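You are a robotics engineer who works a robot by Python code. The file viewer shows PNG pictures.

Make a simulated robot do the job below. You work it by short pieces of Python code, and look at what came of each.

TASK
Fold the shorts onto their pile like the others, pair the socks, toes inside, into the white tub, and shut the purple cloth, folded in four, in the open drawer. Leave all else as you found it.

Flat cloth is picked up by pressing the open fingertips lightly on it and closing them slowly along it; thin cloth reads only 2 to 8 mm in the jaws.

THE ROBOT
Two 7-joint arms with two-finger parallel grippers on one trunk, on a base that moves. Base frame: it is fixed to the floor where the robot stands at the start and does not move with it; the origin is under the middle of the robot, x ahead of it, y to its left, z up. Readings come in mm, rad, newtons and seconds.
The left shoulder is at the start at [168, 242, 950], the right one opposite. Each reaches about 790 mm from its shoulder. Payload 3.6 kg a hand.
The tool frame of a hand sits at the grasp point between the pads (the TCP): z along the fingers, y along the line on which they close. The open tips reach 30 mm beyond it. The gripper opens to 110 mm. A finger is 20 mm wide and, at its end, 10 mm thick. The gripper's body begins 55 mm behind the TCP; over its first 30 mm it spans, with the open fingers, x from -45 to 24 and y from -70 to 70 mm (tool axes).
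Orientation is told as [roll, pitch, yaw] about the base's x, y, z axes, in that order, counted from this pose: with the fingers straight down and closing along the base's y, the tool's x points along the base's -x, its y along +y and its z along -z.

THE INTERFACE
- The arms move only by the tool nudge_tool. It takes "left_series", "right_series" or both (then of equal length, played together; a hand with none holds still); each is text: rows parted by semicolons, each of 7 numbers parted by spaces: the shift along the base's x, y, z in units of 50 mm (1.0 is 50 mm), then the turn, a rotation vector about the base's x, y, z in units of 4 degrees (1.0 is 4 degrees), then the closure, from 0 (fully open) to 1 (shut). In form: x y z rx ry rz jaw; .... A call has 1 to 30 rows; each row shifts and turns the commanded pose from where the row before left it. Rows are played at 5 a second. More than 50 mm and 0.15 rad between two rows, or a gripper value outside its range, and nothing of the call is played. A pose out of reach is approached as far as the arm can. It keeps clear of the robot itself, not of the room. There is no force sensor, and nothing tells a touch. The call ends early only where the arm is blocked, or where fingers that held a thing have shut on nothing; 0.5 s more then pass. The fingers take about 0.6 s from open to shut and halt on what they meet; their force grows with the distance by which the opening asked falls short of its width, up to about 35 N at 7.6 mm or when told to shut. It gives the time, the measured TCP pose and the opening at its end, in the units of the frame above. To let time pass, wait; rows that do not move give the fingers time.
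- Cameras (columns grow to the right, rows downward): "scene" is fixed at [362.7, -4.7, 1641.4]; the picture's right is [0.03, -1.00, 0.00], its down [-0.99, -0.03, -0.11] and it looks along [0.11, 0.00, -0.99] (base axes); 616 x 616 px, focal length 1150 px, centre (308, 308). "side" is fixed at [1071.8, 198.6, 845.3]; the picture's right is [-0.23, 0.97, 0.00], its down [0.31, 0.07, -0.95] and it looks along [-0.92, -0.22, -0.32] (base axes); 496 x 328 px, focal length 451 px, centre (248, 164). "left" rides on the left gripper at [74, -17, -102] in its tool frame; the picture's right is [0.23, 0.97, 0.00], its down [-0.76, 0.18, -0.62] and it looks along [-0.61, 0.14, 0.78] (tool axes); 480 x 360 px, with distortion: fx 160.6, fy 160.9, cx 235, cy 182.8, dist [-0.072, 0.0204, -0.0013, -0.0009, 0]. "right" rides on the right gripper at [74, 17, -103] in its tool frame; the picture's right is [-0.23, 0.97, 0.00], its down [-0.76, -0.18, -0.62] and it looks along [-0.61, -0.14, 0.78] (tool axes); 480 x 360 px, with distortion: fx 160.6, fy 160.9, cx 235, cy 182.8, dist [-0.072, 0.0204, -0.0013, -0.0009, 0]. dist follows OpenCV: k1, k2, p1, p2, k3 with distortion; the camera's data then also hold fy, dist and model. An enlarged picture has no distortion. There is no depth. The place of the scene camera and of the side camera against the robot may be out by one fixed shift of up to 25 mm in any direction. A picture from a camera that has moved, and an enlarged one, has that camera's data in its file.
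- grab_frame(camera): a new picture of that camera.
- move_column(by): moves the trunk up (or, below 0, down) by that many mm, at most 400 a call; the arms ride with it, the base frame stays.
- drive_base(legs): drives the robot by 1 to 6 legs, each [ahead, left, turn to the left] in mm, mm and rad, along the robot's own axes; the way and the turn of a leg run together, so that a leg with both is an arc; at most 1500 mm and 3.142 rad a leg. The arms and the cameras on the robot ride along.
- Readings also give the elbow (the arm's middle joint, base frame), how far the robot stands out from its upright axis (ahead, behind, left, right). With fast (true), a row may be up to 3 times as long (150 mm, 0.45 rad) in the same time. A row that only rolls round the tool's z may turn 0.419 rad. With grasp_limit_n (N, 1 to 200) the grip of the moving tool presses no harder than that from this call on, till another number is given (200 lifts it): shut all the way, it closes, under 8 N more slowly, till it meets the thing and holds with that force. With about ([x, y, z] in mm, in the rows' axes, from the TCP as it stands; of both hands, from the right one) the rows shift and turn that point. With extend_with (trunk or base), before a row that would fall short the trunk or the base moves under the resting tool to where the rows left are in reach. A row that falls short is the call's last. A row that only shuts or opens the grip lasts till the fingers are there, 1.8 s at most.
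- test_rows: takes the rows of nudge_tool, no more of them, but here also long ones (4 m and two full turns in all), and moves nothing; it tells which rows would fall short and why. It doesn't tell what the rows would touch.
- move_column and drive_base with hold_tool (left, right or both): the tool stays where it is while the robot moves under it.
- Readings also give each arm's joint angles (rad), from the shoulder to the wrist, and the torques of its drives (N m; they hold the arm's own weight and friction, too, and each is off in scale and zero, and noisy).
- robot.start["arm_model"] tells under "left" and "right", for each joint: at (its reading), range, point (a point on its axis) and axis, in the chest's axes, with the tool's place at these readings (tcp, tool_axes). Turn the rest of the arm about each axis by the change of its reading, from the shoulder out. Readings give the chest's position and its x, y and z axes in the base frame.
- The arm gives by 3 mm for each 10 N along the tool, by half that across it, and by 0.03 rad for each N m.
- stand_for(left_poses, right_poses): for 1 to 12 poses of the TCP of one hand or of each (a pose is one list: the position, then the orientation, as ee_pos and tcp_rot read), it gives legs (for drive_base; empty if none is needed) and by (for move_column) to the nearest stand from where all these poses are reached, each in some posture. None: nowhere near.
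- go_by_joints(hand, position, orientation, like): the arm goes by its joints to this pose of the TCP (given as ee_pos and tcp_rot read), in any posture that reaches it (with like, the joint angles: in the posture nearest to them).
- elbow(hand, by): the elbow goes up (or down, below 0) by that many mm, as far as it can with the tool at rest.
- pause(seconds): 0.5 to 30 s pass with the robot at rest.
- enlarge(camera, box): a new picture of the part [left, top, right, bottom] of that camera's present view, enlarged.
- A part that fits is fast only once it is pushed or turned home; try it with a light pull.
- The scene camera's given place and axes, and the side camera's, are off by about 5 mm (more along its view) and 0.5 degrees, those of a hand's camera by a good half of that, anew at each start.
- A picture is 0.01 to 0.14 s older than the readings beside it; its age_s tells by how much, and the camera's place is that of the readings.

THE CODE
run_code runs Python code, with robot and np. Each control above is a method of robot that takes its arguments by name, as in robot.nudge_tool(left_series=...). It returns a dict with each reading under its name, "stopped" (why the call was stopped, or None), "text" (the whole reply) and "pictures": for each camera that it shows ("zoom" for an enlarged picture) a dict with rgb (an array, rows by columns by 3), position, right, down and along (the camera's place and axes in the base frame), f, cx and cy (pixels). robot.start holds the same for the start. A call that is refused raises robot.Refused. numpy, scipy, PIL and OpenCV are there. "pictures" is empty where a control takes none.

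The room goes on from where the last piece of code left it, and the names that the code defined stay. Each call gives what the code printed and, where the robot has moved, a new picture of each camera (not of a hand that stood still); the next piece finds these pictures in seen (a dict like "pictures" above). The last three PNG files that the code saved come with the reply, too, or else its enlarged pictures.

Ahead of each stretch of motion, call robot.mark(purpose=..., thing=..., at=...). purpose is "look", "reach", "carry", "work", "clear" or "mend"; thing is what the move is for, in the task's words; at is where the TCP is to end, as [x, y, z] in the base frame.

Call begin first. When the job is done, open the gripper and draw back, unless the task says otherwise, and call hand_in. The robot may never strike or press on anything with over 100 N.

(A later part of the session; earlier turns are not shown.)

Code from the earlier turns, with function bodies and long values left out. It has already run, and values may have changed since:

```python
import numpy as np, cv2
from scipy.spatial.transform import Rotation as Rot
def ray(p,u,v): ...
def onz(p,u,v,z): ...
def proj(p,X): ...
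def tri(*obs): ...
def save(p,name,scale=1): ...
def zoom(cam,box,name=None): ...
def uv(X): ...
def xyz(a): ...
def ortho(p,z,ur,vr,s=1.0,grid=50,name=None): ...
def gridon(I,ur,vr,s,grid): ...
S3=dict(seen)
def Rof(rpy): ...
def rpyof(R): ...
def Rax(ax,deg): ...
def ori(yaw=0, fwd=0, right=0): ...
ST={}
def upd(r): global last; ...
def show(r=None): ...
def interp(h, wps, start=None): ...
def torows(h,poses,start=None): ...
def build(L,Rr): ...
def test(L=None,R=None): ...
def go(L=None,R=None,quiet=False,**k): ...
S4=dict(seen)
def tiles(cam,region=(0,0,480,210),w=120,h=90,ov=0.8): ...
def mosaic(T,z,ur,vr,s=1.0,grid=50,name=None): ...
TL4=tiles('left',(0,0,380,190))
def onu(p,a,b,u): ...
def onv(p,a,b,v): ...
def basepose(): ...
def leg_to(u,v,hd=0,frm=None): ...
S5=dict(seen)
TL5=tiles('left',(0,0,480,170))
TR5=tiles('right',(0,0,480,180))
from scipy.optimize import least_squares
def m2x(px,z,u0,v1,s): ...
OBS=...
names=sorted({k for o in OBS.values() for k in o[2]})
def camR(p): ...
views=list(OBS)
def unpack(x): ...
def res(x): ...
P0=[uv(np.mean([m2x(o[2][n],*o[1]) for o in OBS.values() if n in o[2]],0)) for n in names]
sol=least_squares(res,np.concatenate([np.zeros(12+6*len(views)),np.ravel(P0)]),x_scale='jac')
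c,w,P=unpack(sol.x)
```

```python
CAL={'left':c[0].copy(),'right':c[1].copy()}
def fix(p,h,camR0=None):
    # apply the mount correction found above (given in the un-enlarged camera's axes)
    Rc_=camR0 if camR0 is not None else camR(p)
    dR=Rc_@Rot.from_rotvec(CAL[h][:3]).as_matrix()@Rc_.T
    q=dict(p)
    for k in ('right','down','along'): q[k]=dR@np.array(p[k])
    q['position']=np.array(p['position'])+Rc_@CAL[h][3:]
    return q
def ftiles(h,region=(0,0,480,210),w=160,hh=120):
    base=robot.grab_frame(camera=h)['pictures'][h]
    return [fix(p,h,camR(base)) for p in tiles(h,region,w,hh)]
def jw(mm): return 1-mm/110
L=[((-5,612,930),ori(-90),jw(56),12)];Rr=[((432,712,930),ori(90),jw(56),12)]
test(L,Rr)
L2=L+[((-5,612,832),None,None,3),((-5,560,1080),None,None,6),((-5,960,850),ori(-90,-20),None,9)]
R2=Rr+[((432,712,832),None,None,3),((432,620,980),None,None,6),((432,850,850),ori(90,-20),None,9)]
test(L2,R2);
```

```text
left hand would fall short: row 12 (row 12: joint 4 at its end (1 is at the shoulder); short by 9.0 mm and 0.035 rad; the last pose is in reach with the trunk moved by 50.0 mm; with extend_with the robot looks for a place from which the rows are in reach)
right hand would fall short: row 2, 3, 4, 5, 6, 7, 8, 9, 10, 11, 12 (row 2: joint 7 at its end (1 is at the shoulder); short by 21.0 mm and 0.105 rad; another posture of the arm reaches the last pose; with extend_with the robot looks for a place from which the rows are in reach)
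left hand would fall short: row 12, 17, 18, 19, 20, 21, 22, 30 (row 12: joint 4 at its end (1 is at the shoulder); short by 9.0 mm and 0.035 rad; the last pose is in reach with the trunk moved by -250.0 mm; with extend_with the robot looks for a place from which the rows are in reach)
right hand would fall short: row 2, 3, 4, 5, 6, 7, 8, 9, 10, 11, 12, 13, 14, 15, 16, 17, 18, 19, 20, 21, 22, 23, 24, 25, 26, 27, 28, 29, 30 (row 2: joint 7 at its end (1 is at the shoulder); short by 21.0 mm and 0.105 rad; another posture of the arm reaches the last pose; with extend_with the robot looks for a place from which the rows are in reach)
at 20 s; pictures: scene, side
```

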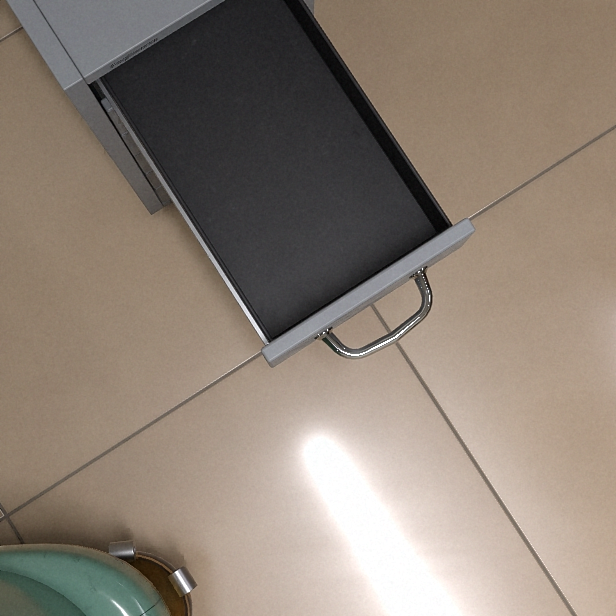

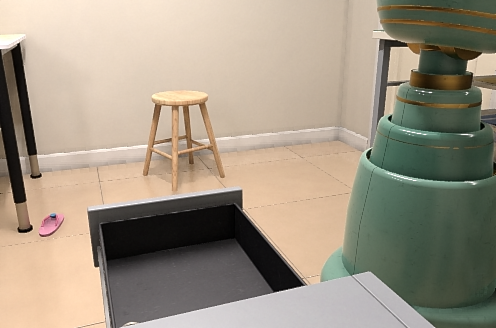

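```python
AM=robot.start['arm_model']
def rotm(a,t):
    a=np.array(a,float);a/=np.linalg.norm(a);K=np.array([[0,-a[2],a[1]],[a[2],0,-a[0]],[-a[1],a[0],0]]);return np.eye(3)+np.sin(t)*K+(1-np.cos(t))*K@K
def fkc(h,q,full=False):
    m=AM[h];R=np.eye(3);t=np.zeros(3);pts=[];axs=[]
    for i in range(7):
        p=np.array(m['point'][i]);a=np.array(m['axis'][i])
        pts.append(R@p+t);axs.append(R@a)
        Ri=rotm(a,q[i]-m['at'][i]);t=R@(p-Ri@p)+t;R=R@Ri
    P=R@np.array(m['tcp'])+t;Q=R@np.array(m['tool_axes']).T
    return (P,Q,np.array(pts),np.array(axs)) if full else (P,Q)
def chest(r=None):
    r=r or last;return np.array(r['chest position']),np.array(r['chest axes']).T
cp,cR=chest()
for h in ST:
    P,Q=fkc(h,last[h+'_joint angles']);print(h,cp+cR@P-ST[h][0],np.round(np.degrees(Rot.from_matrix(cR@Q@ST[h][1].T).as_rotvec()),2))
for q4 in (0.035,0.3,0.6,1,1.5,2,2.3,2.513):
    q=np.array(last['left_joint angles']);q[3]=q4;P,Q,pts,axs=fkc('left',q,True);print(q4,np.linalg.norm(pts[5]-pts[1]),np.linalg.norm(P-pts[5]))
print(last['chest axes'])
```

```text
left [-0.1 -1.   0.7] [0. 0. 0.]
right [ 0.4 -0.9 -0.2] [-0.  0. -0.]
0.035 600.8431668362336 189.9499942336183
0.3 601.9038563416319 189.94999423361827
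0.6 590.3972370544408 189.9499942336183
1 554.5532095707914 189.9499942336183
1.5 478.98155055615354 189.94999423361827
2 373.75206716885043 189.9499942336182
2.3 299.0876574829146 189.94999423361824
2.513 241.99623062804434 189.9499942336183
[[-0.561, 0.8123, -0.1598], [-0.8229, -0.5683, 0.0], [-0.0908, 0.1315, 0.9871]]
at 20 s; pictures: none, as the robot has not moved
```

```python
L=[((-5,680,915),ori(-72,4),jw(62),9),((-6,612,875),ori(-90),jw(56),3)]
Rr=[((440,750,935),ori(-72,4),jw(62),9),((432,712,885),ori(-90),jw(56),3)]
t=test(L,Rr)
if 'every row' in t['text']:
    robot.mark(purpose="reach",thing="shorts",at=xyz((432,712,885)).tolist())
    go(L,Rr)
    TL6=ftiles('left',(0,0,480,210));TR6=ftiles('right',(0,0,480,210))
    mosaic(TL6,808,(-130,120),(500,750),4,25,'a.png');mosaic(TR6,808,(300,550),(600,850),4,25,'b.png')
```

```text
every row is in reach
t 23.1 stopped None
left [ -6.  613.  874.3] z-ax [-0.0, -0.0, -1.0] y-ax [-0.0, 1.0, -0.0] gap 54.9 elbow [-285.4  543.3 1089. ] q [1.262, 1.044, -1.527, 2.466, 1.726, -1.855, 0.44]
right [432.4 712.7 883.8] z-ax [0.0, 0.0, -1.0] y-ax [0.0, 1.0, 0.0] gap 54.9 elbow [ 681.9  598.8 1167. ] q [1.766, 0.909, -1.953, 2.131, -2.18, 1.496, -0.754]
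base [213.  302.8] hd 0.4 chest [ 212.3  363.9 1173.2] trunk [-286.0, 477.0] out [470.0, 310.0, 560.0, 540.0]
at 23 s; pictures: scene, right, left, side, a.png, b.png
```

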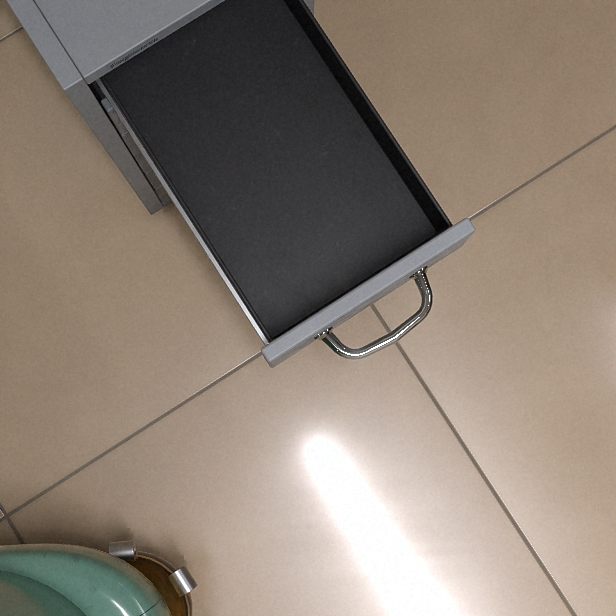

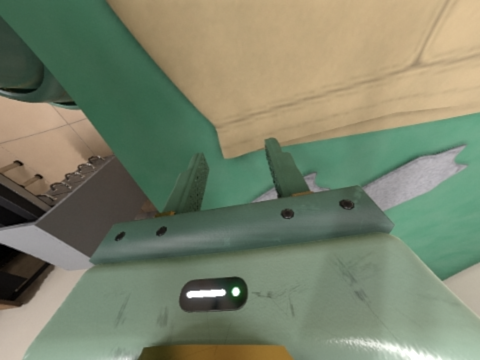

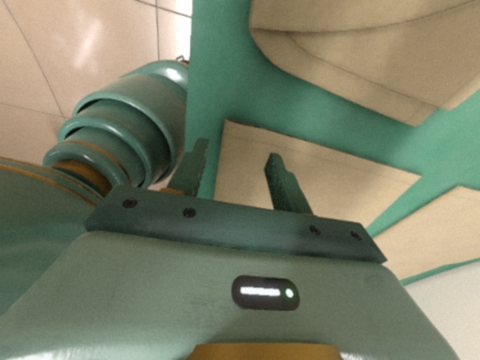

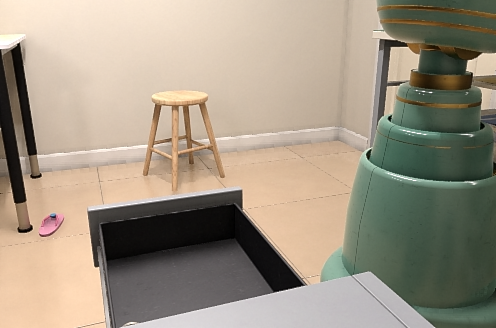

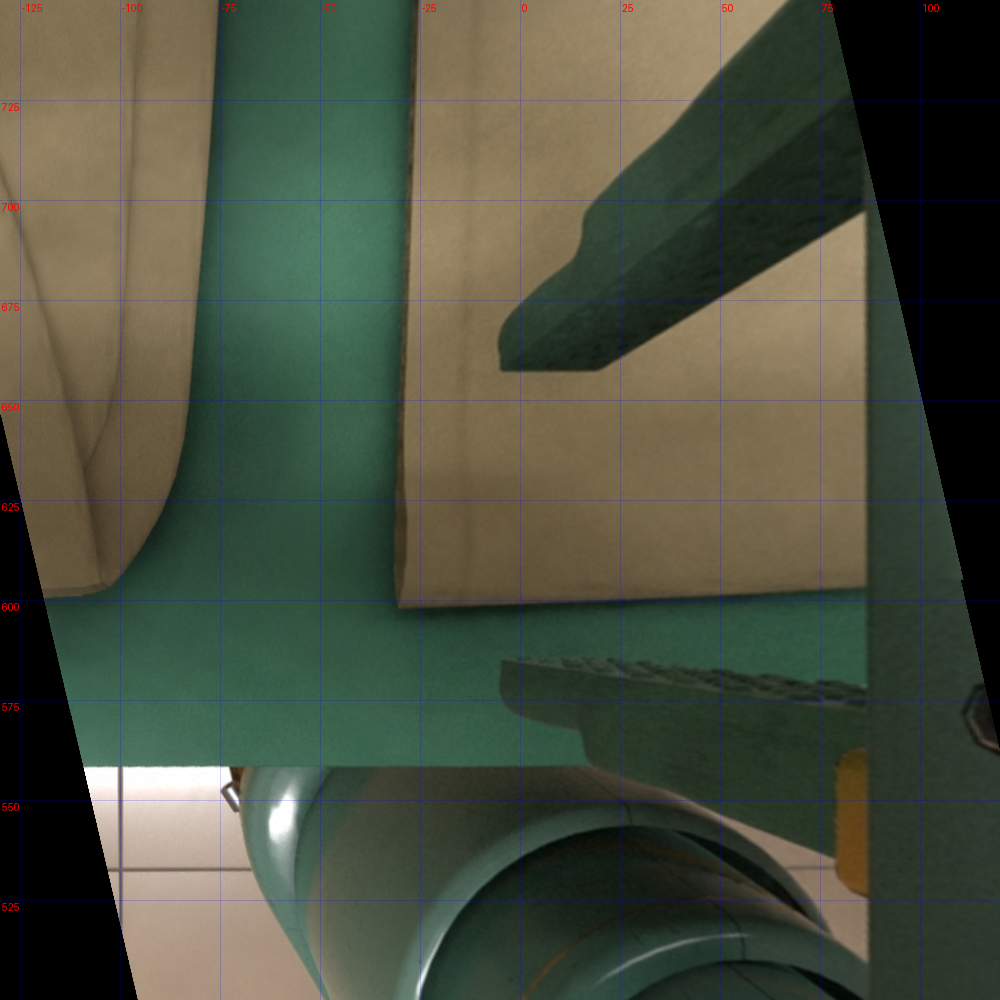

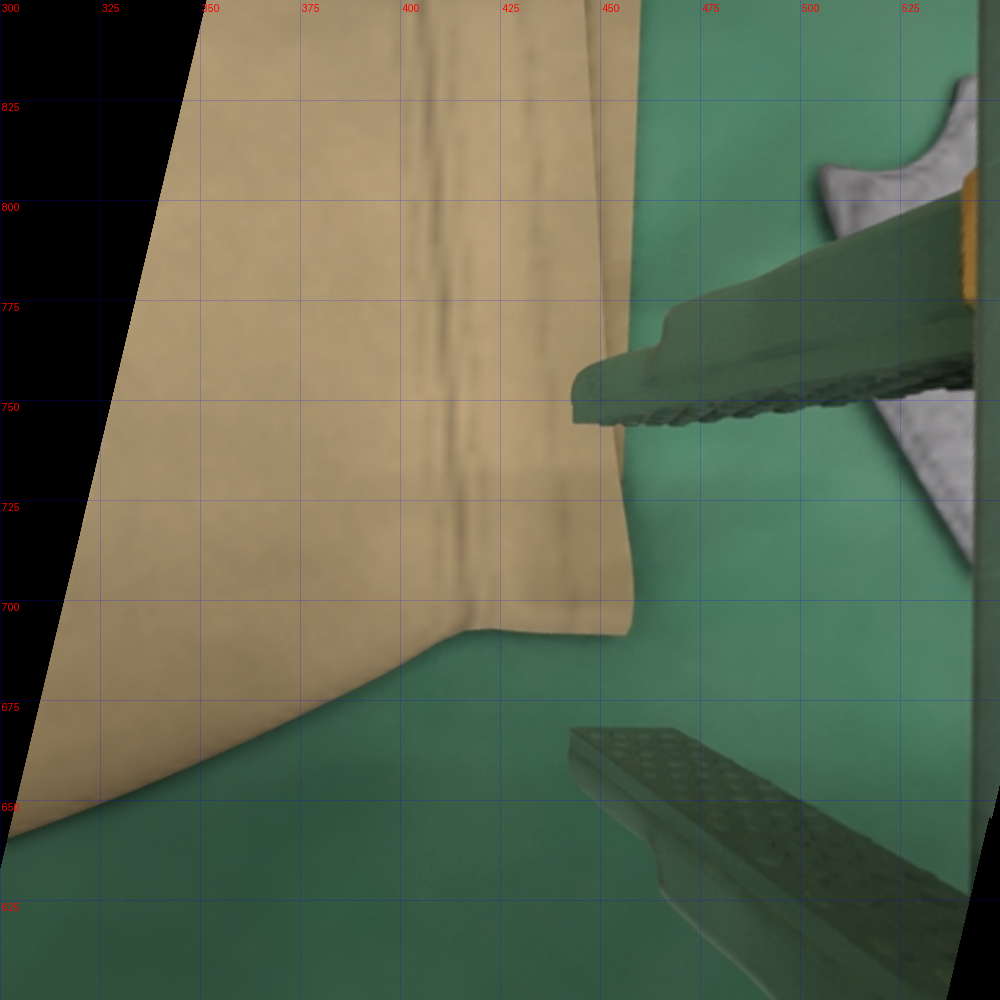

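```python
def jac(h,r=None):
    r=r or last;cp,cR=chest(r);P,Q,pts,axs=fkc(h,r[h+'_joint angles'],True)
    return np.array([cR@np.cross(a,P-p)/1000 for a,p in zip(axs,pts)])
def force(h,r0,r1=None):
    r1=r1 or last
    dt=np.array(r1[h+'_joint torques'])-np.array(r0[h+'_joint torques'])
    J=jac(h,r1);F=np.linalg.lstsq(J,-dt,rcond=None)[0];return uv(F)
r0=last
robot.mark(purpose="reach",thing="shorts",at=xyz((436,715,833)).tolist())
go([((-8,617,842),ori(-90),None,2),((-8,617,833),None,None,2)],[((436,715,844),ori(-90),None,2),((436,715,833),None,None,2)])
for h in ST: print(h,force(h,r0),last[h+'_joint torques'],r0[h+'_joint torques'])
za=zoom('left',[160,90,320,210]);zb=zoom('right',[160,90,320,210]);save(za,'a.png',2);save(zb,'b.png',2)
```

```text
t 24.3 stopped None
left [ -8.2 616.7 834.3] z-ax [-0.0, 0.0, -1.0] y-ax [-0.0, 1.0, 0.0] gap 54.9 elbow [-281.9  536.3 1068.8] q [1.152, 1.026, -1.546, 2.382, 1.566, -1.773, 0.358]
right [436.2 714.5 835.5] z-ax [-0.0, 0.0, -1.0] y-ax [0.0, 1.0, 0.0] gap 54.7 elbow [ 677.   602.2 1141. ] q [1.651, 0.885, -1.979, 2.054, -2.25, 1.396, -0.724]
base [213.  302.8] hd 0.4 chest [ 212.3  362.5 1173.4] trunk [-286.0, 477.0] out [470.0, 310.0, 560.0, 540.0]
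left [0.7 3.3 1.9] [6.59, 2.07, 4.47, 3.08, 0.31, 0.15, 0.13] [8.38, 1.75, 5.78, 2.53, 0.23, 0.03, 0.03]
right [-1.4  1.2  5.6] [10.91, 1.03, 4.89, 1.83, -0.23, -0.31, -0.06] [13.47, 0.1, 6.66, 1.86, -0.04, -0.21, -0.13]
at 24 s; pictures: scene, right, left, side, a.png, b.png
```

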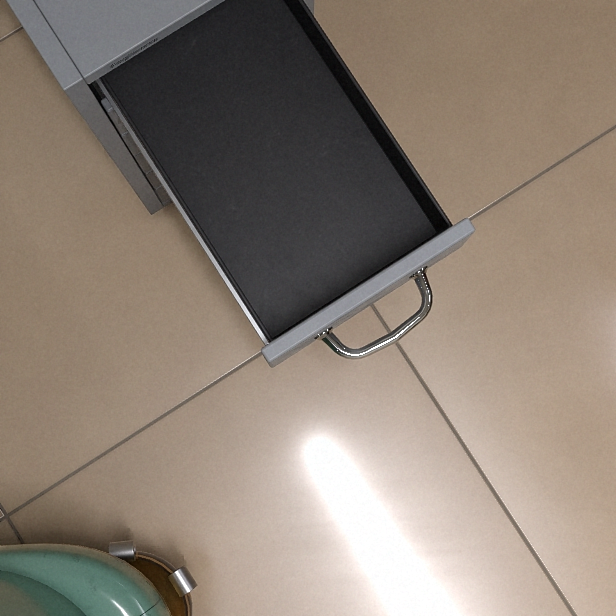

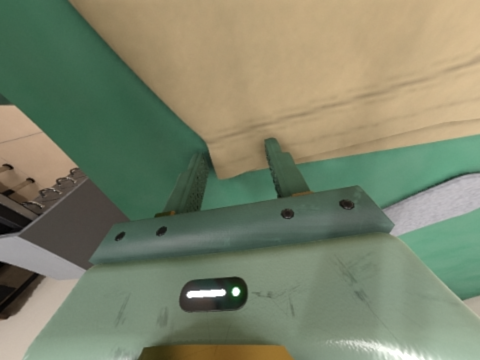

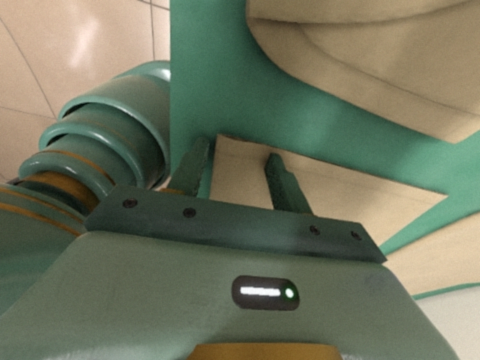

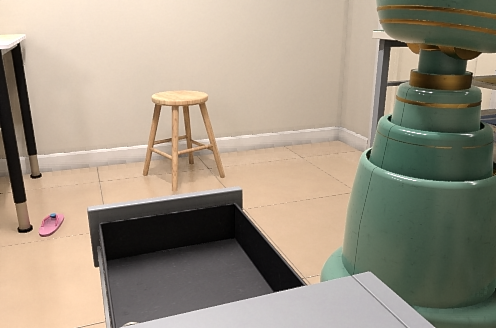

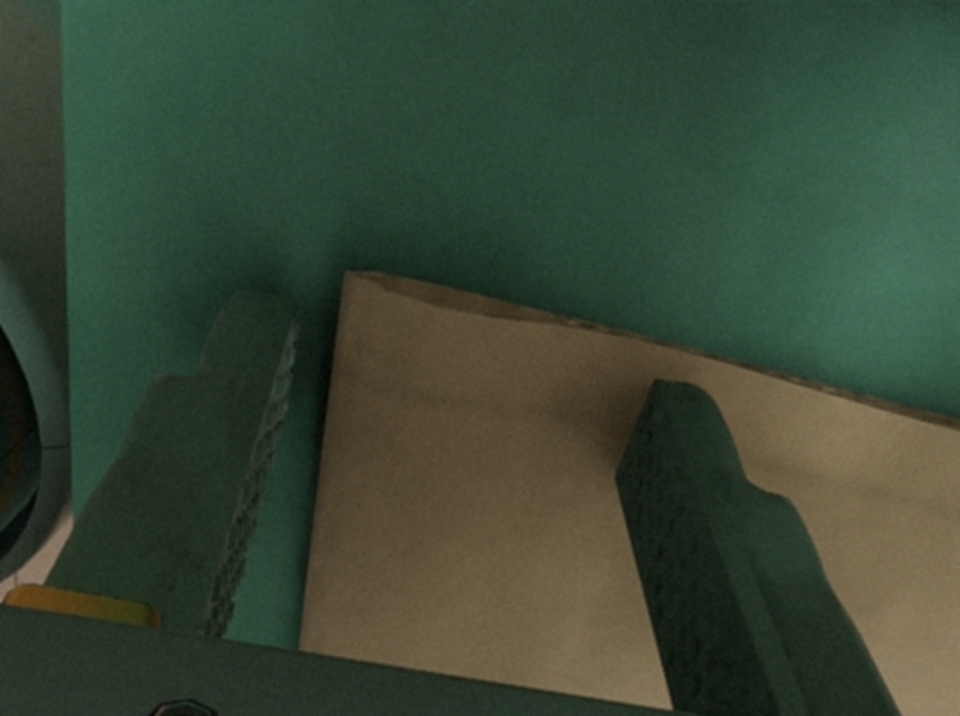

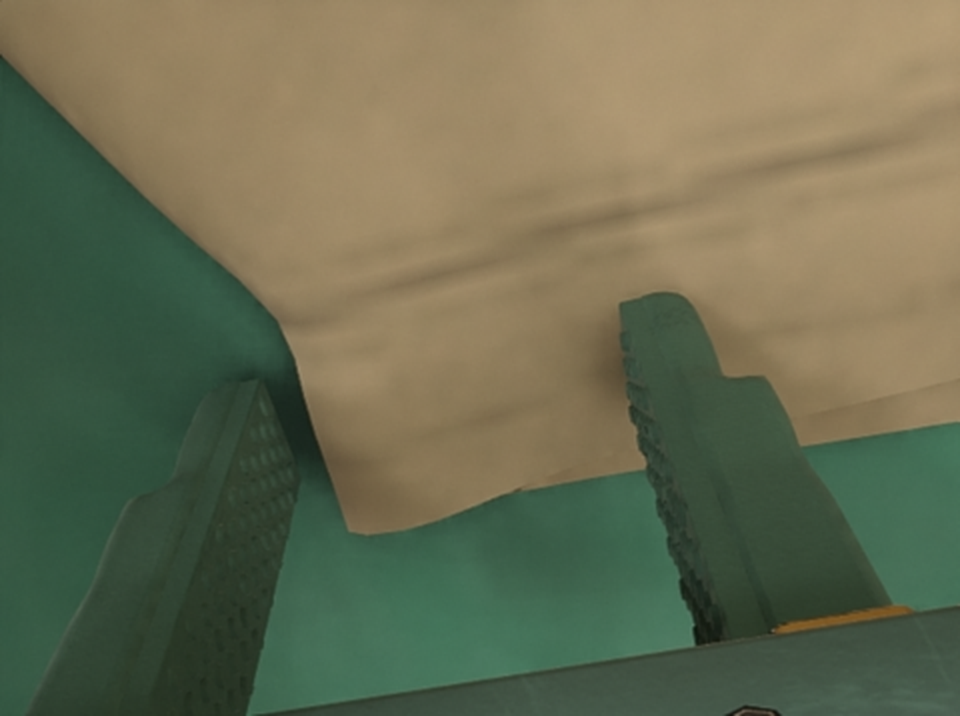

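```python
def nudge_rel(dl=None,dr=None,jl=None,jr=None,n=1,**k):
    L=None if dl is None else [(uv(ST['left'][0])+np.array(dl),None,jl,n)]
    R=None if dr is None else [(uv(ST['right'][0])+np.array(dr),None,jr,n)]
    return go(L,R,**k)
r0=last;p0={h:uv(ST[h][0]) for h in ST}
nudge_rel((0,0,-3),(0,0,-3),quiet=True)
for h in ST: print(h,uv(ST[h][0]),uv(ST[h][0])-p0[h],force(h,r0),last[h+'_joint torques'],r0[h+'_joint torques'])
```

```text
left [ -8.4 616.3 833.6] [-0.1 -0.4 -0.7] [-2.7 -1.2  9.6] [4.94, 1.11, 2.95, 1.71, 0.69, 0.57, -0.01] [6.59, 2.07, 4.47, 3.08, 0.31, 0.15, 0.13]
right [436.  714.4 835. ] [-0.2 -0.1 -0.5] [ 4.  -2.2  9. ] [8.77, -0.6, 3.8, 1.29, -0.2, -0.65, -0.08] [10.91, 1.03, 4.89, 1.83, -0.23, -0.31, -0.06]
at 25 s; pictures: scene, side
```

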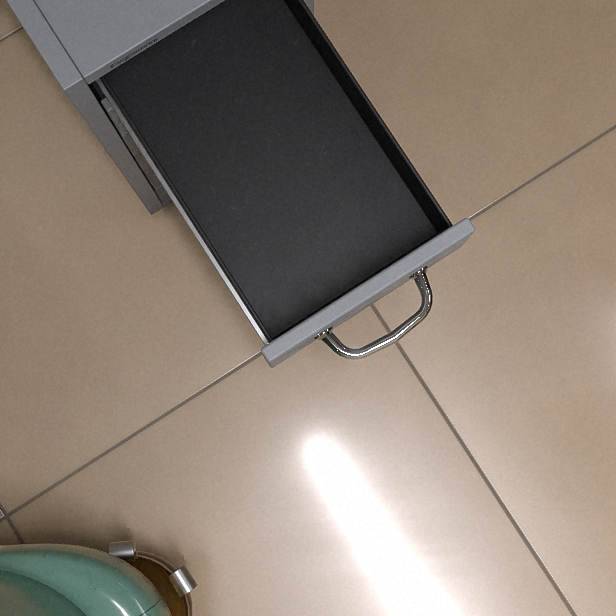

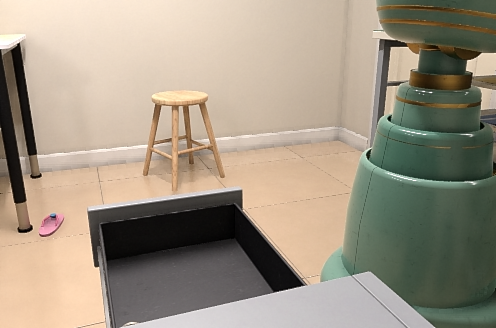

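```python
robot.mark(purpose="work",thing="shorts",at=ST['right'][0].tolist())
nudge_rel((0,0,0),(0,0,0),1,1,n=9)
za=zoom('left',[160,90,320,210]);zb=zoom('right',[160,90,320,210]);save(za,'a.png',2);save(zb,'b.png',2)
```

```text
t 33.0 stopped None
left [ -7.7 618.4 833.3] z-ax [-0.0, 0.01, -1.0] y-ax [0.0, 1.0, 0.01] gap 5.5 elbow [-282.1  536.2 1067.9] q [1.148, 1.026, -1.545, 2.384, 1.553, -1.77, 0.353]
right [435.4 717.8 835.1] z-ax [-0.0, 0.02, -1.0] y-ax [-0.0, 1.0, 0.02] gap 8.7 elbow [ 677.   602.2 1141. ] q [1.649, 0.883, -1.977, 2.058, -2.269, 1.393, -0.712]
base [213. 303.] hd 0.4 chest [ 212.2  363.6 1173.2] trunk [-286.0, 477.0] out [470.0, 310.0, 560.0, 540.0]
at 33 s; pictures: scene, right, left, side, a.png, b.png
```

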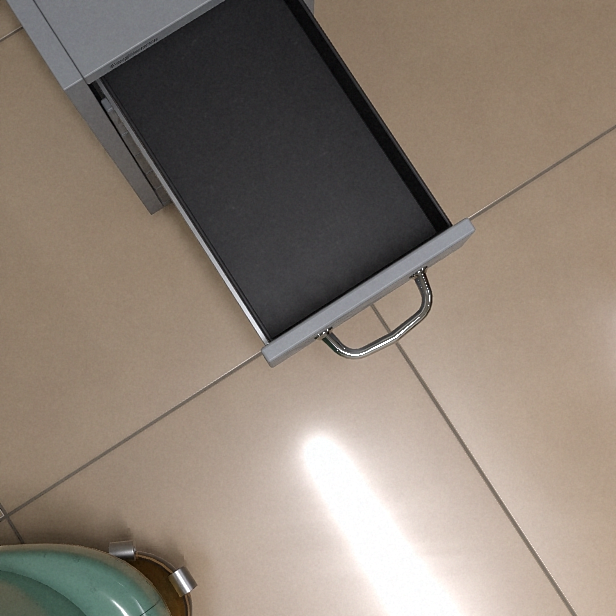

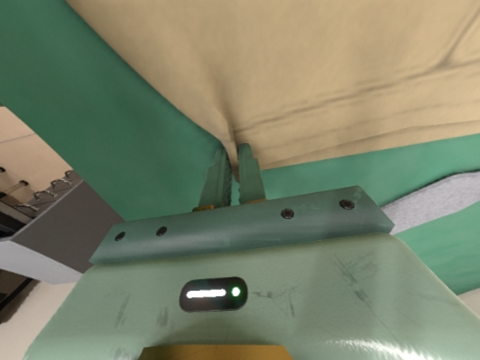

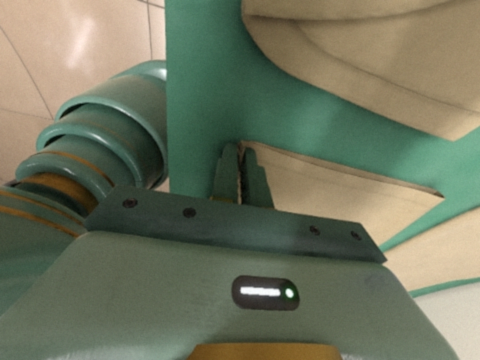

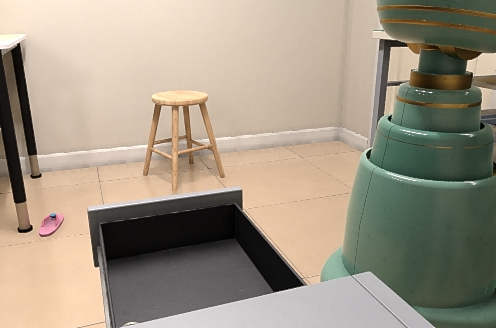

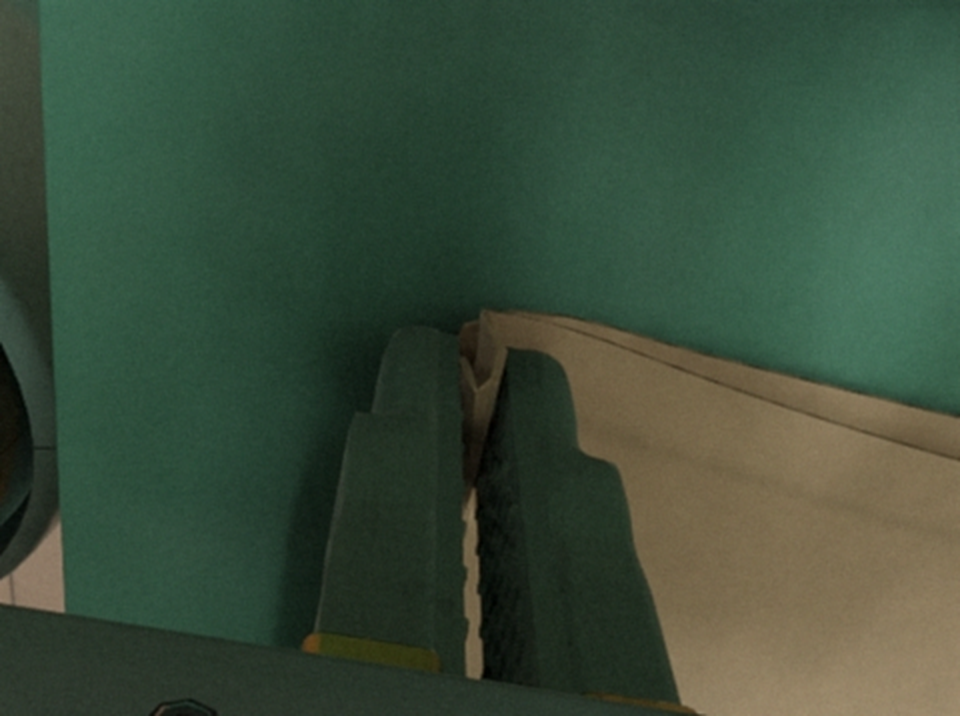

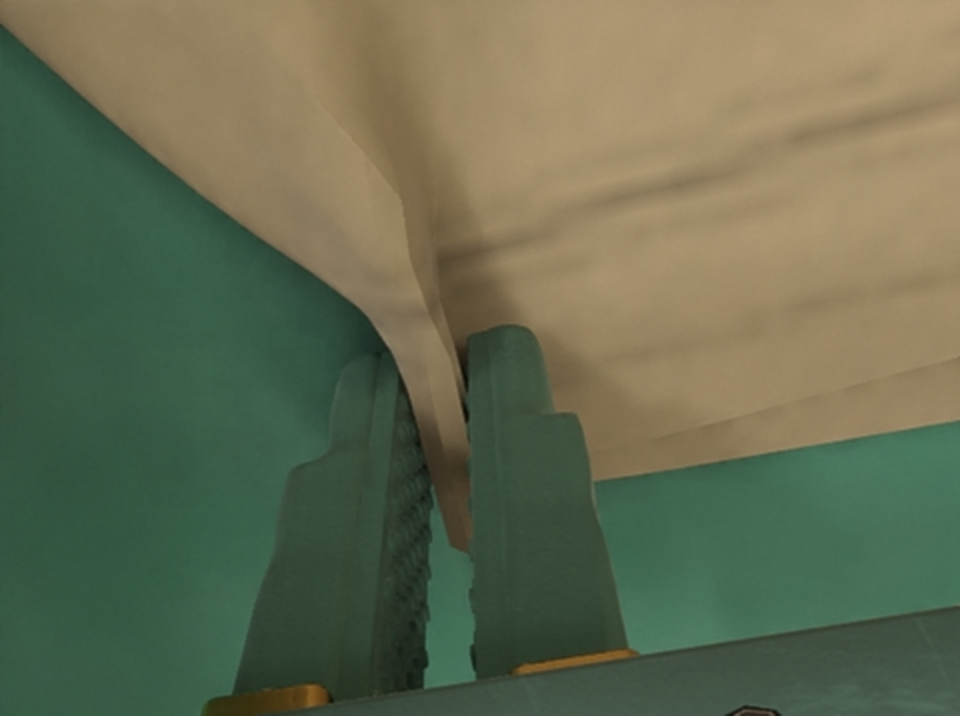

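```python
robot.mark(purpose="work",thing="shorts",at=xyz((435,722,880)).tolist())
nudge_rel((0,8,52),(0,8,50),n=4)
TL7=ftiles('left',(0,0,480,300));TR7=ftiles('right',(0,0,480,210))
mosaic(TL7,806,(-150,550),(500,1300),1.2,50,'a.png');mosaic(TR7,806,(100,700),(500,1300),1.2,50,'b.png');
```

```text
t 34.3 stopped None
left [ -7.8 625.  881.8] z-ax [0.01, 0.0, -1.0] y-ax [0.0, 1.0, 0.0] gap 2.8 elbow [-286.4  543.9 1094. ] q [1.285, 1.051, -1.501, 2.438, 1.77, -1.848, 0.393]
right [436.3 723.  879.8] z-ax [0.0, 0.01, -1.0] y-ax [-0.0, 1.0, 0.0] gap 6.2 elbow [ 681.8  600.2 1163.9] q [1.752, 0.906, -1.944, 2.091, -2.18, 1.492, -0.787]
base [213.  302.8] hd 0.4 chest [ 212.3  364.2 1173.1] trunk [-286.0, 477.0] out [480.0, 310.0, 560.0, 540.0]
at 35 s; pictures: scene, right, left, side, a.png, b.png
```

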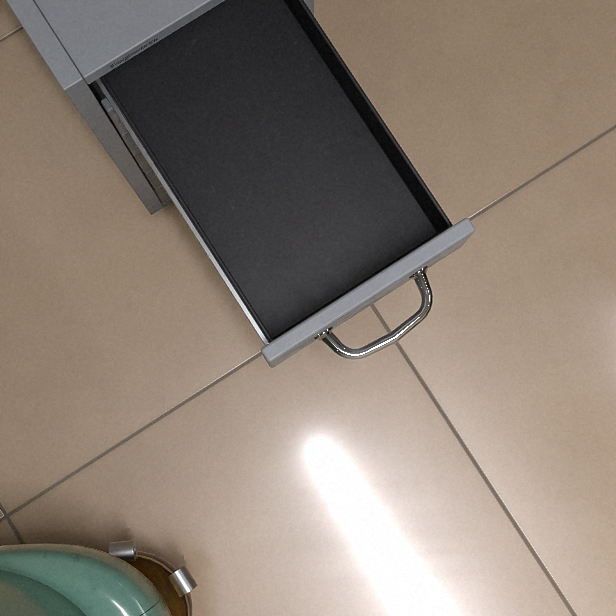

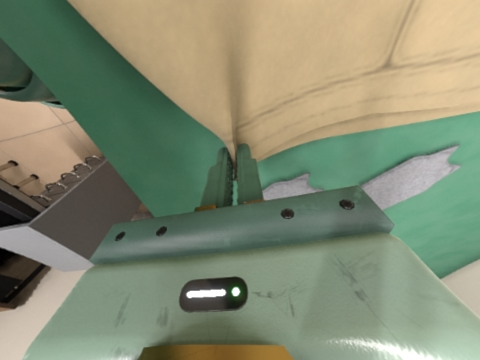

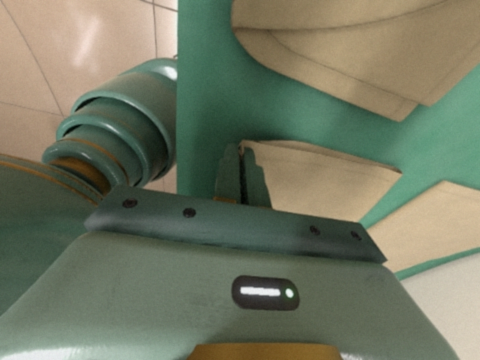

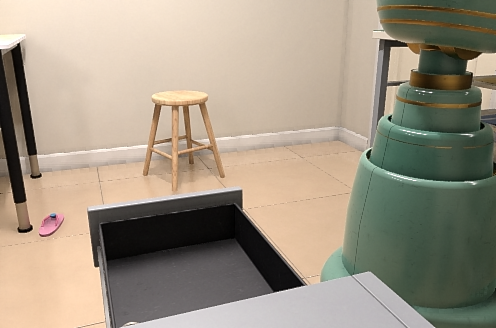

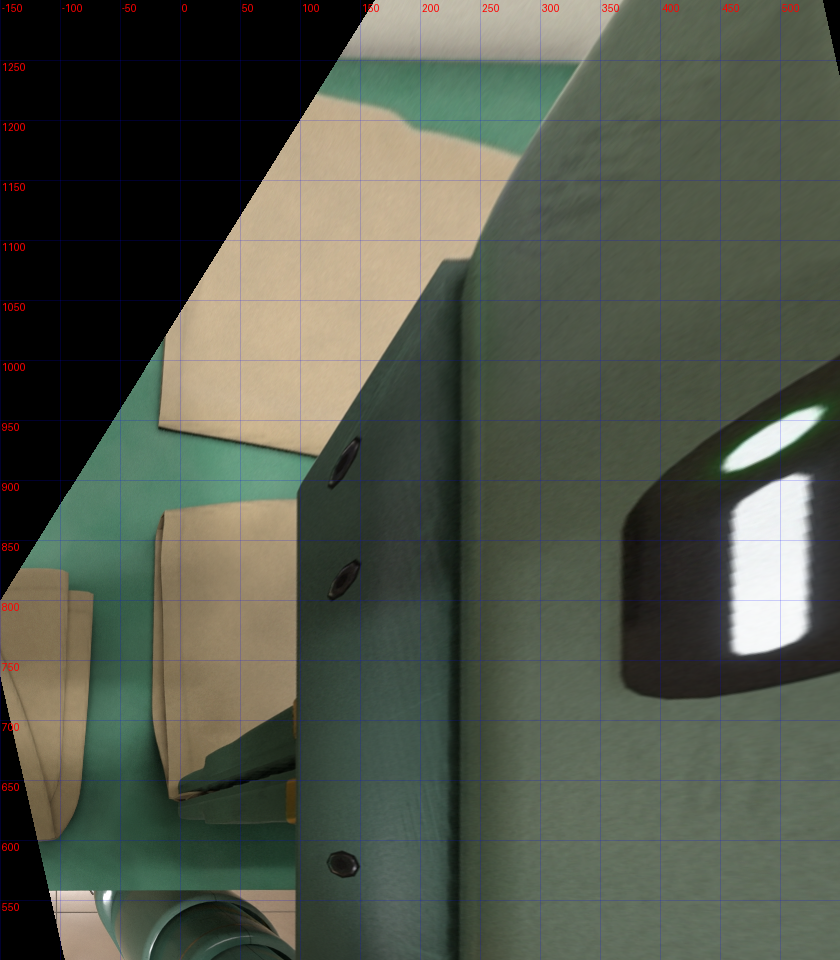

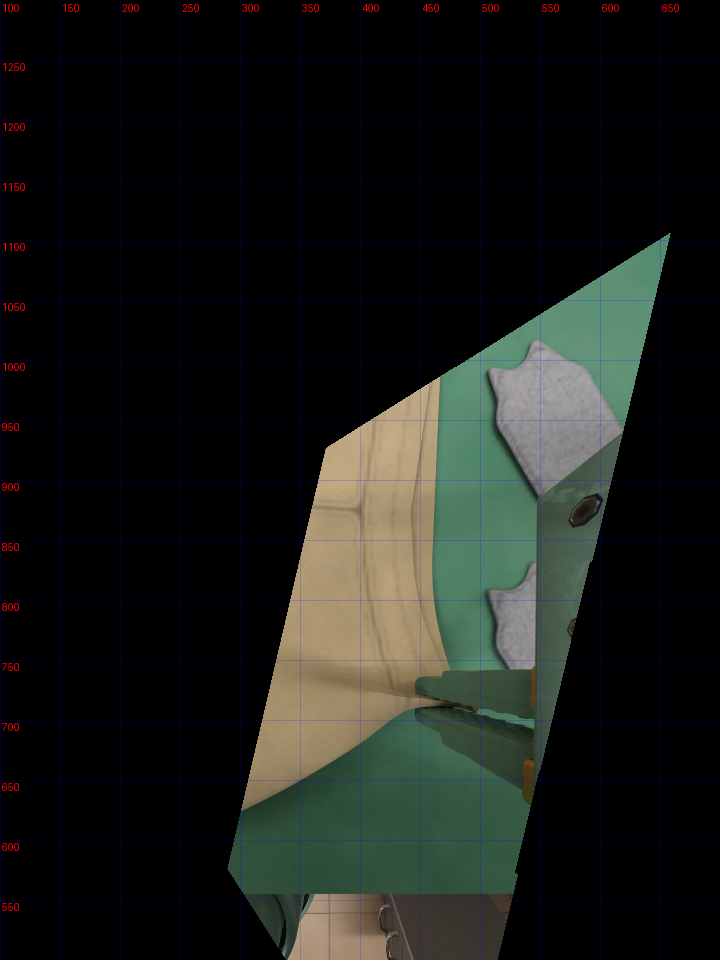

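```python
za=zoom('left',[200,120,280,180]);zb=zoom('right',[195,120,275,180]);save(za,'a.png',2);save(zb,'b.png',2)
```

```text
at 35 s; pictures: a.png, b.png
```

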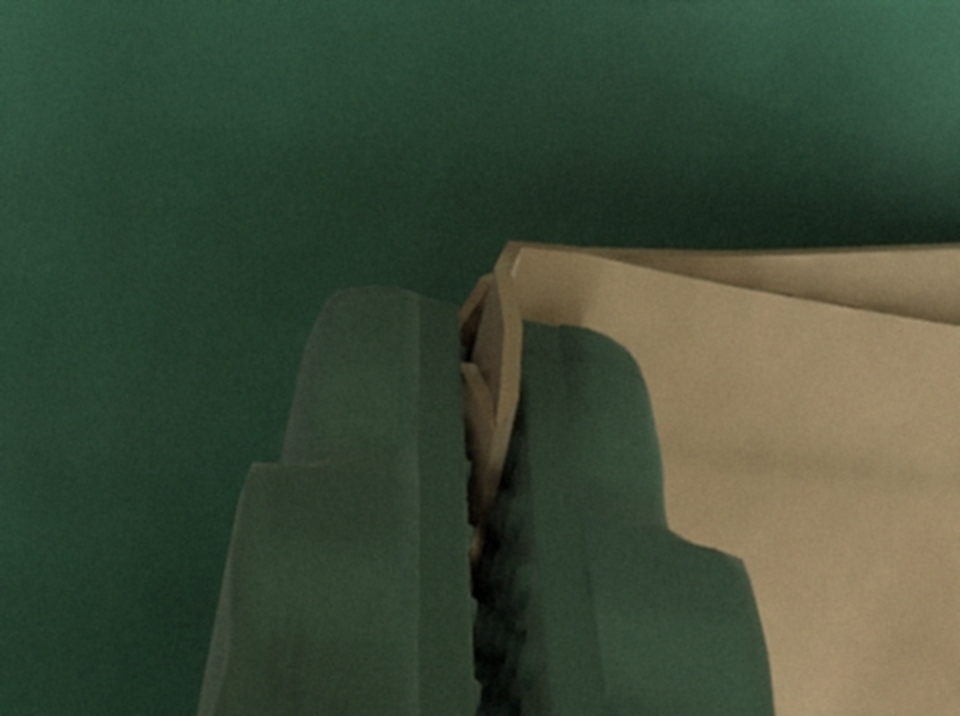

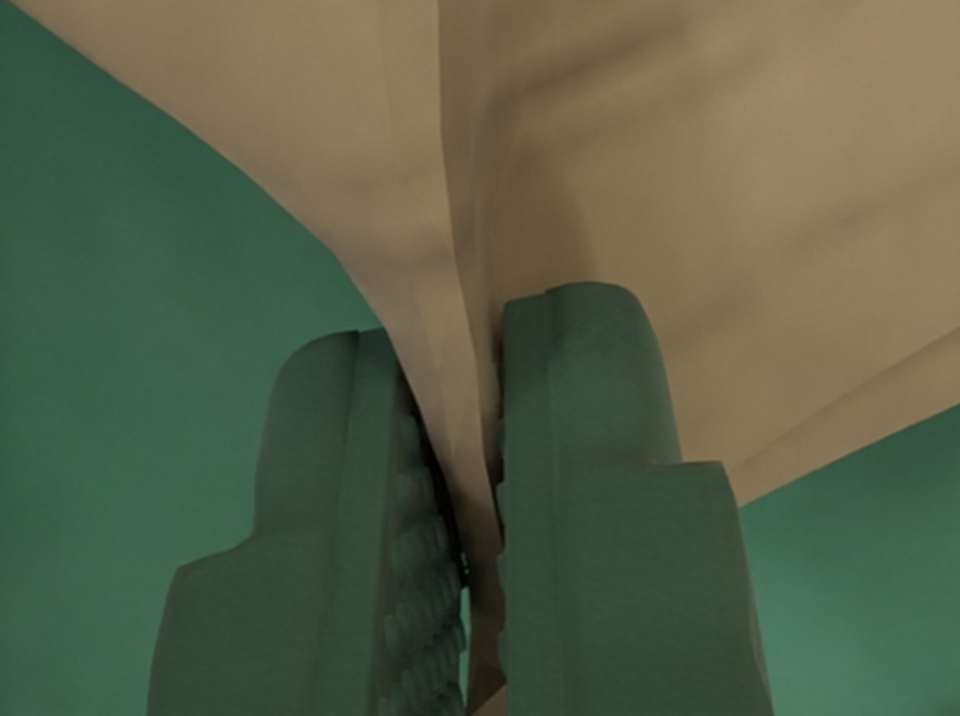

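```python
robot.mark(purpose="work",thing="shorts",at=xyz((436,473,880)).tolist())
upd(robot.drive_base(legs=[[-250,0,0]]));show()
```

```text
t 36.7 stopped None
left [ -7.8 376.2 881.7] z-ax [0.0, 0.0, -1.0] y-ax [-0.0, 1.0, 0.0] gap 2.8 elbow [-285.5  295.1 1093.9] q [1.286, 1.045, -1.506, 2.438, 1.77, -1.855, 0.401]
right [435.4 477.6 879.7] z-ax [0.0, 0.01, -1.0] y-ax [-0.01, 1.0, 0.0] gap 6.2 elbow [ 681.7  357.  1164. ] q [1.752, 0.904, -1.944, 2.089, -2.182, 1.491, -0.785]
base [216.3  60.2] hd 0.7 chest [ 214.2  116.7 1173.2] trunk [-287.0, 477.0] out [480.0, 310.0, 560.0, 540.0]
at 37 s; pictures: scene, right, left, side
```

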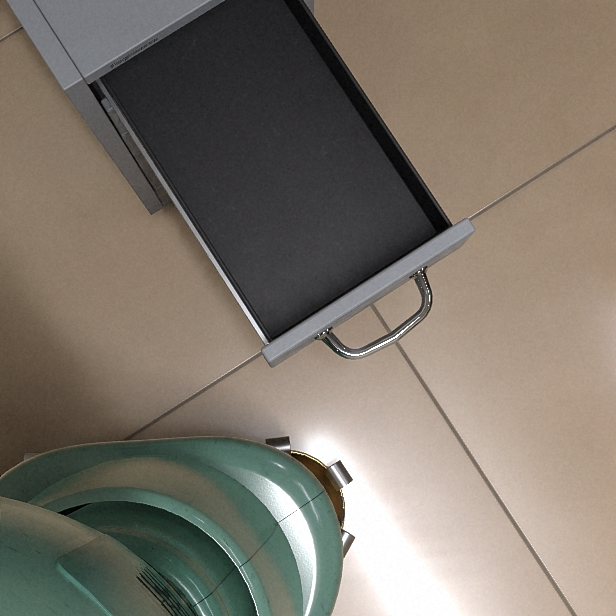

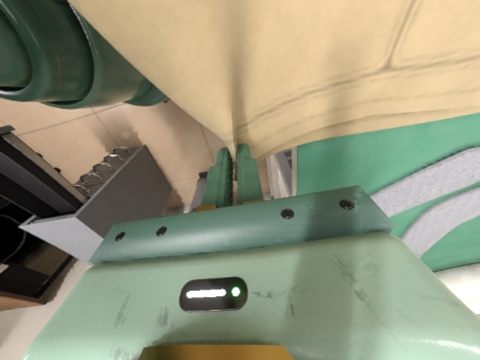

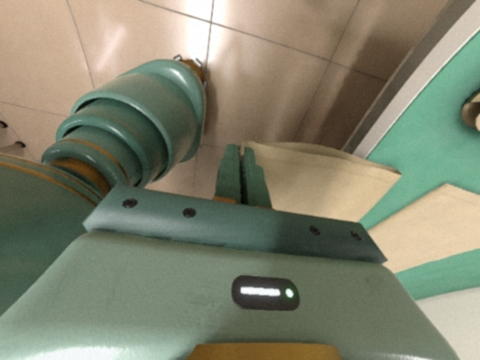

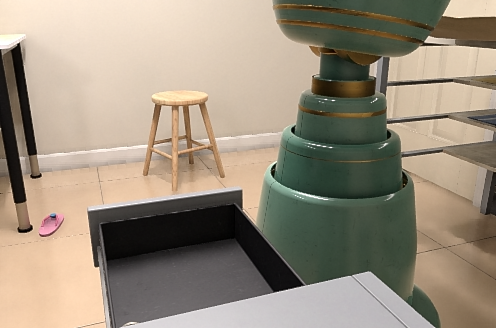

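```python
def arcpt(u,vf,R,a,z0=834): return (u,vf-R*np.cos(np.radians(a)),z0+R*np.sin(np.radians(a)))
angs=np.linspace(20,100,10)
L=[(arcpt(-8,647,np.interp(a,[11,50,100],[272,252,245]),a),None,None,1) for a in angs]
Rr=[(arcpt(436,635,np.interp(a,[11,50,100],[163,148,142]),a+np.interp(a,[11,100],[5,0])),None,None,1) for a in angs]
print([round(float(np.linalg.norm(np.array(a[0])-b[0]))) for a,b in zip(L,Rr)],np.linalg.norm(ST['left'][0]-ST['right'][0]))
t=test(L,Rr)
if 'every row' in t['text']:
    robot.mark(purpose="work",thing="shorts",at=xyz(Rr[-1][0]).tolist())
    go(L,Rr)
    TL8=ftiles('left',(0,0,480,300));TR8=ftiles('right',(0,0,480,210))
    mosaic(TL8,808,(-150,550),(500,1100),1.5,50,'a.png');mosaic(TR8,808,(100,700),(500,1100),1.5,50,'b.png');
```

```text
[455, 454, 454, 454, 455, 455, 455, 456, 456, 456] 454.6506900907553
every row is in reach
t 40.1 stopped None
left [  -7.7  690.5 1074.5] z-ax [0.0, -0.0, -1.0] y-ax [-0.0, 1.0, -0.0] gap 2.8 elbow [-120.4  432.2 1198.1] q [1.801, 0.379, -1.335, 0.908, 2.299, -2.29, -0.22]
right [437.1 659.9 974.3] z-ax [0.0, 0.0, -1.0] y-ax [-0.01, 1.0, 0.0] gap 6.2 elbow [ 594.4  419.1 1205.9] q [1.888, 0.559, -1.869, 1.264, -1.894, 1.689, -1.408]
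base [216.4  60.6] hd 0.7 chest [ 214.1  118.2 1173.2] trunk [-287.0, 477.0] out [690.0, 310.0, 400.0, 460.0]
at 41 s; pictures: scene, right, left, side, a.png, b.png
```

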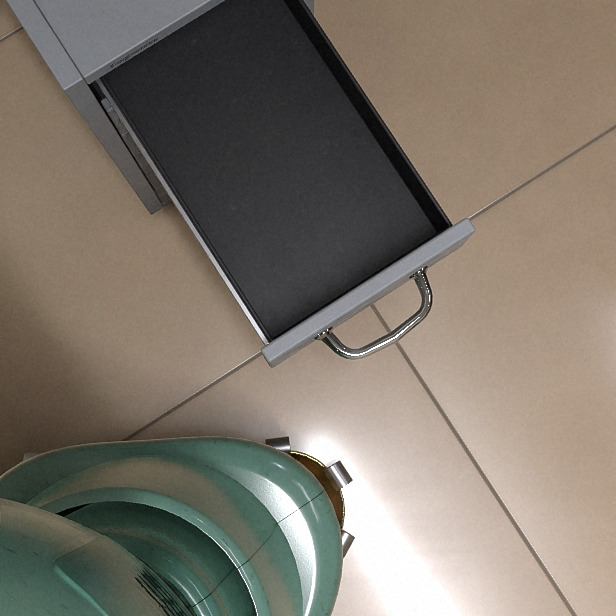

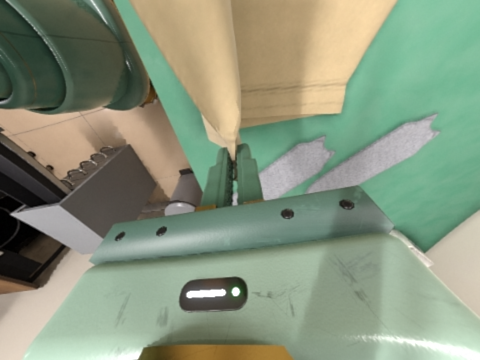

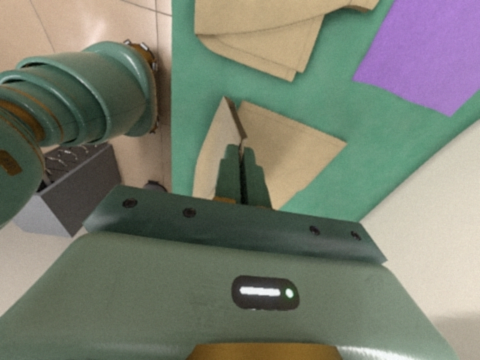

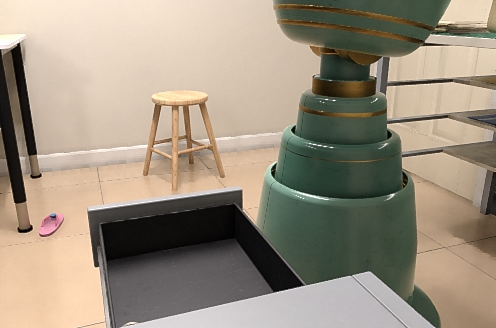

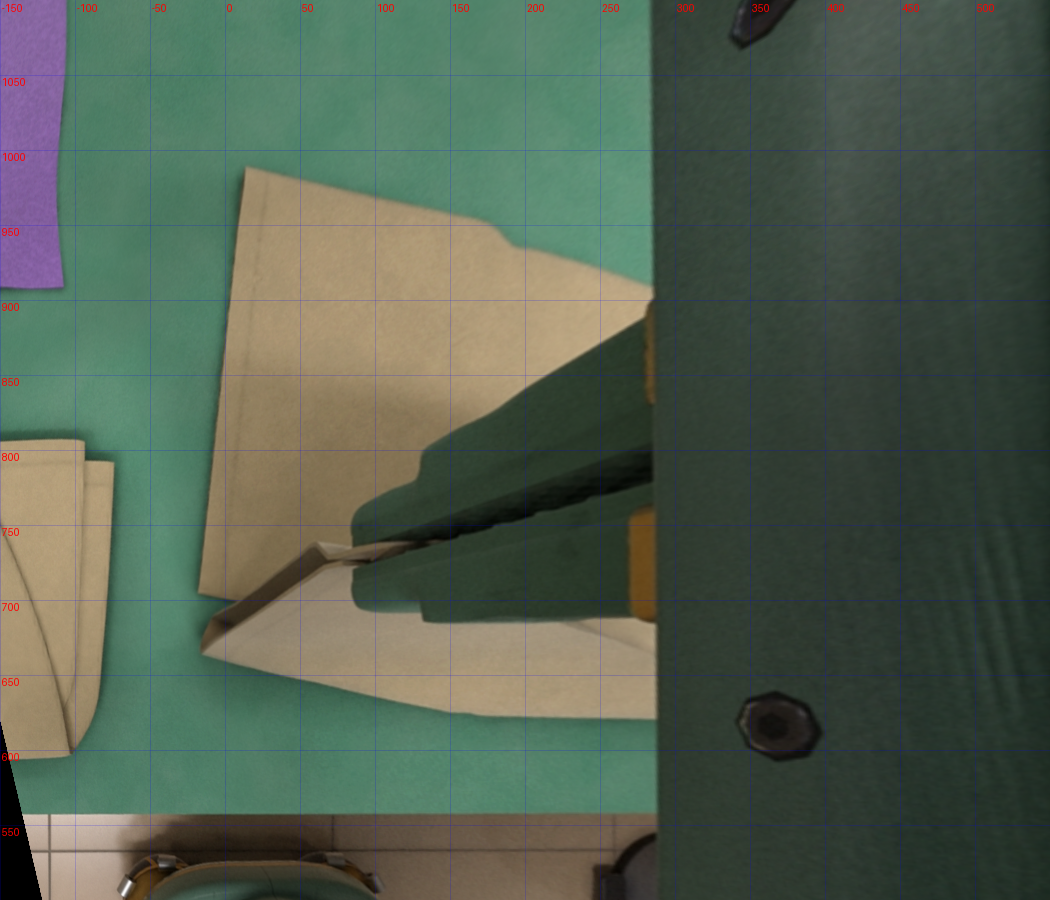

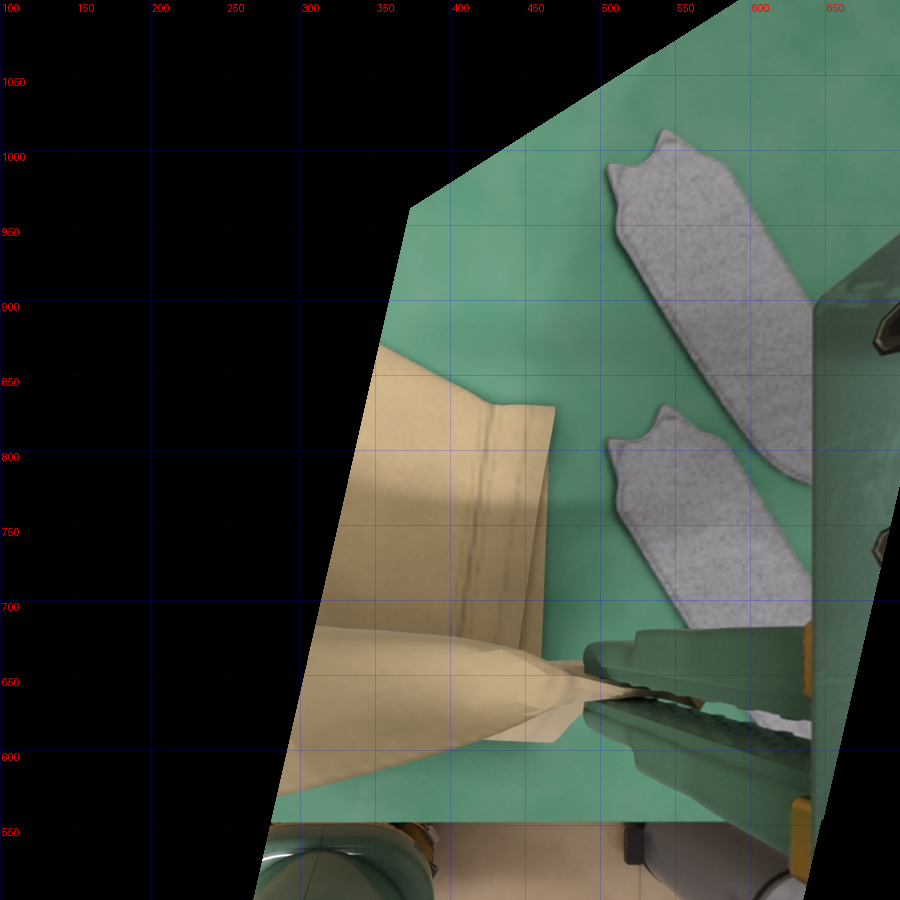

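```python
robot.mark(purpose="work",thing="shorts",at=ST['right'][0].tolist())
upd(robot.drive_base(legs=[leg_to(235,358,0.7)],hold_tool='both'));show()
```

```text
t 46.6 stopped None
left [ -11.   692.5 1075.4] z-ax [0.0, 0.0, -1.0] y-ax [-0.01, 1.0, 0.0] gap 2.8 elbow [-266.7  565.7 1210.2] q [1.922, 1.016, -1.44, 2.22, 2.576, -2.155, 0.4]
right [434.2 663.8 974.3] z-ax [0.01, 0.01, -1.0] y-ax [-0.01, 1.0, 0.01] gap 6.2 elbow [ 710.7  591.2 1208.9] q [1.972, 0.981, -1.861, 2.407, -2.072, 1.702, -0.679]
base [227.7 315.2] hd 0.9 chest [ 228.7  370.3 1173.1] trunk [-286.0, 477.0] out [440.0, 300.0, 560.0, 550.0]
at 47 s; pictures: scene, right, left, side
```

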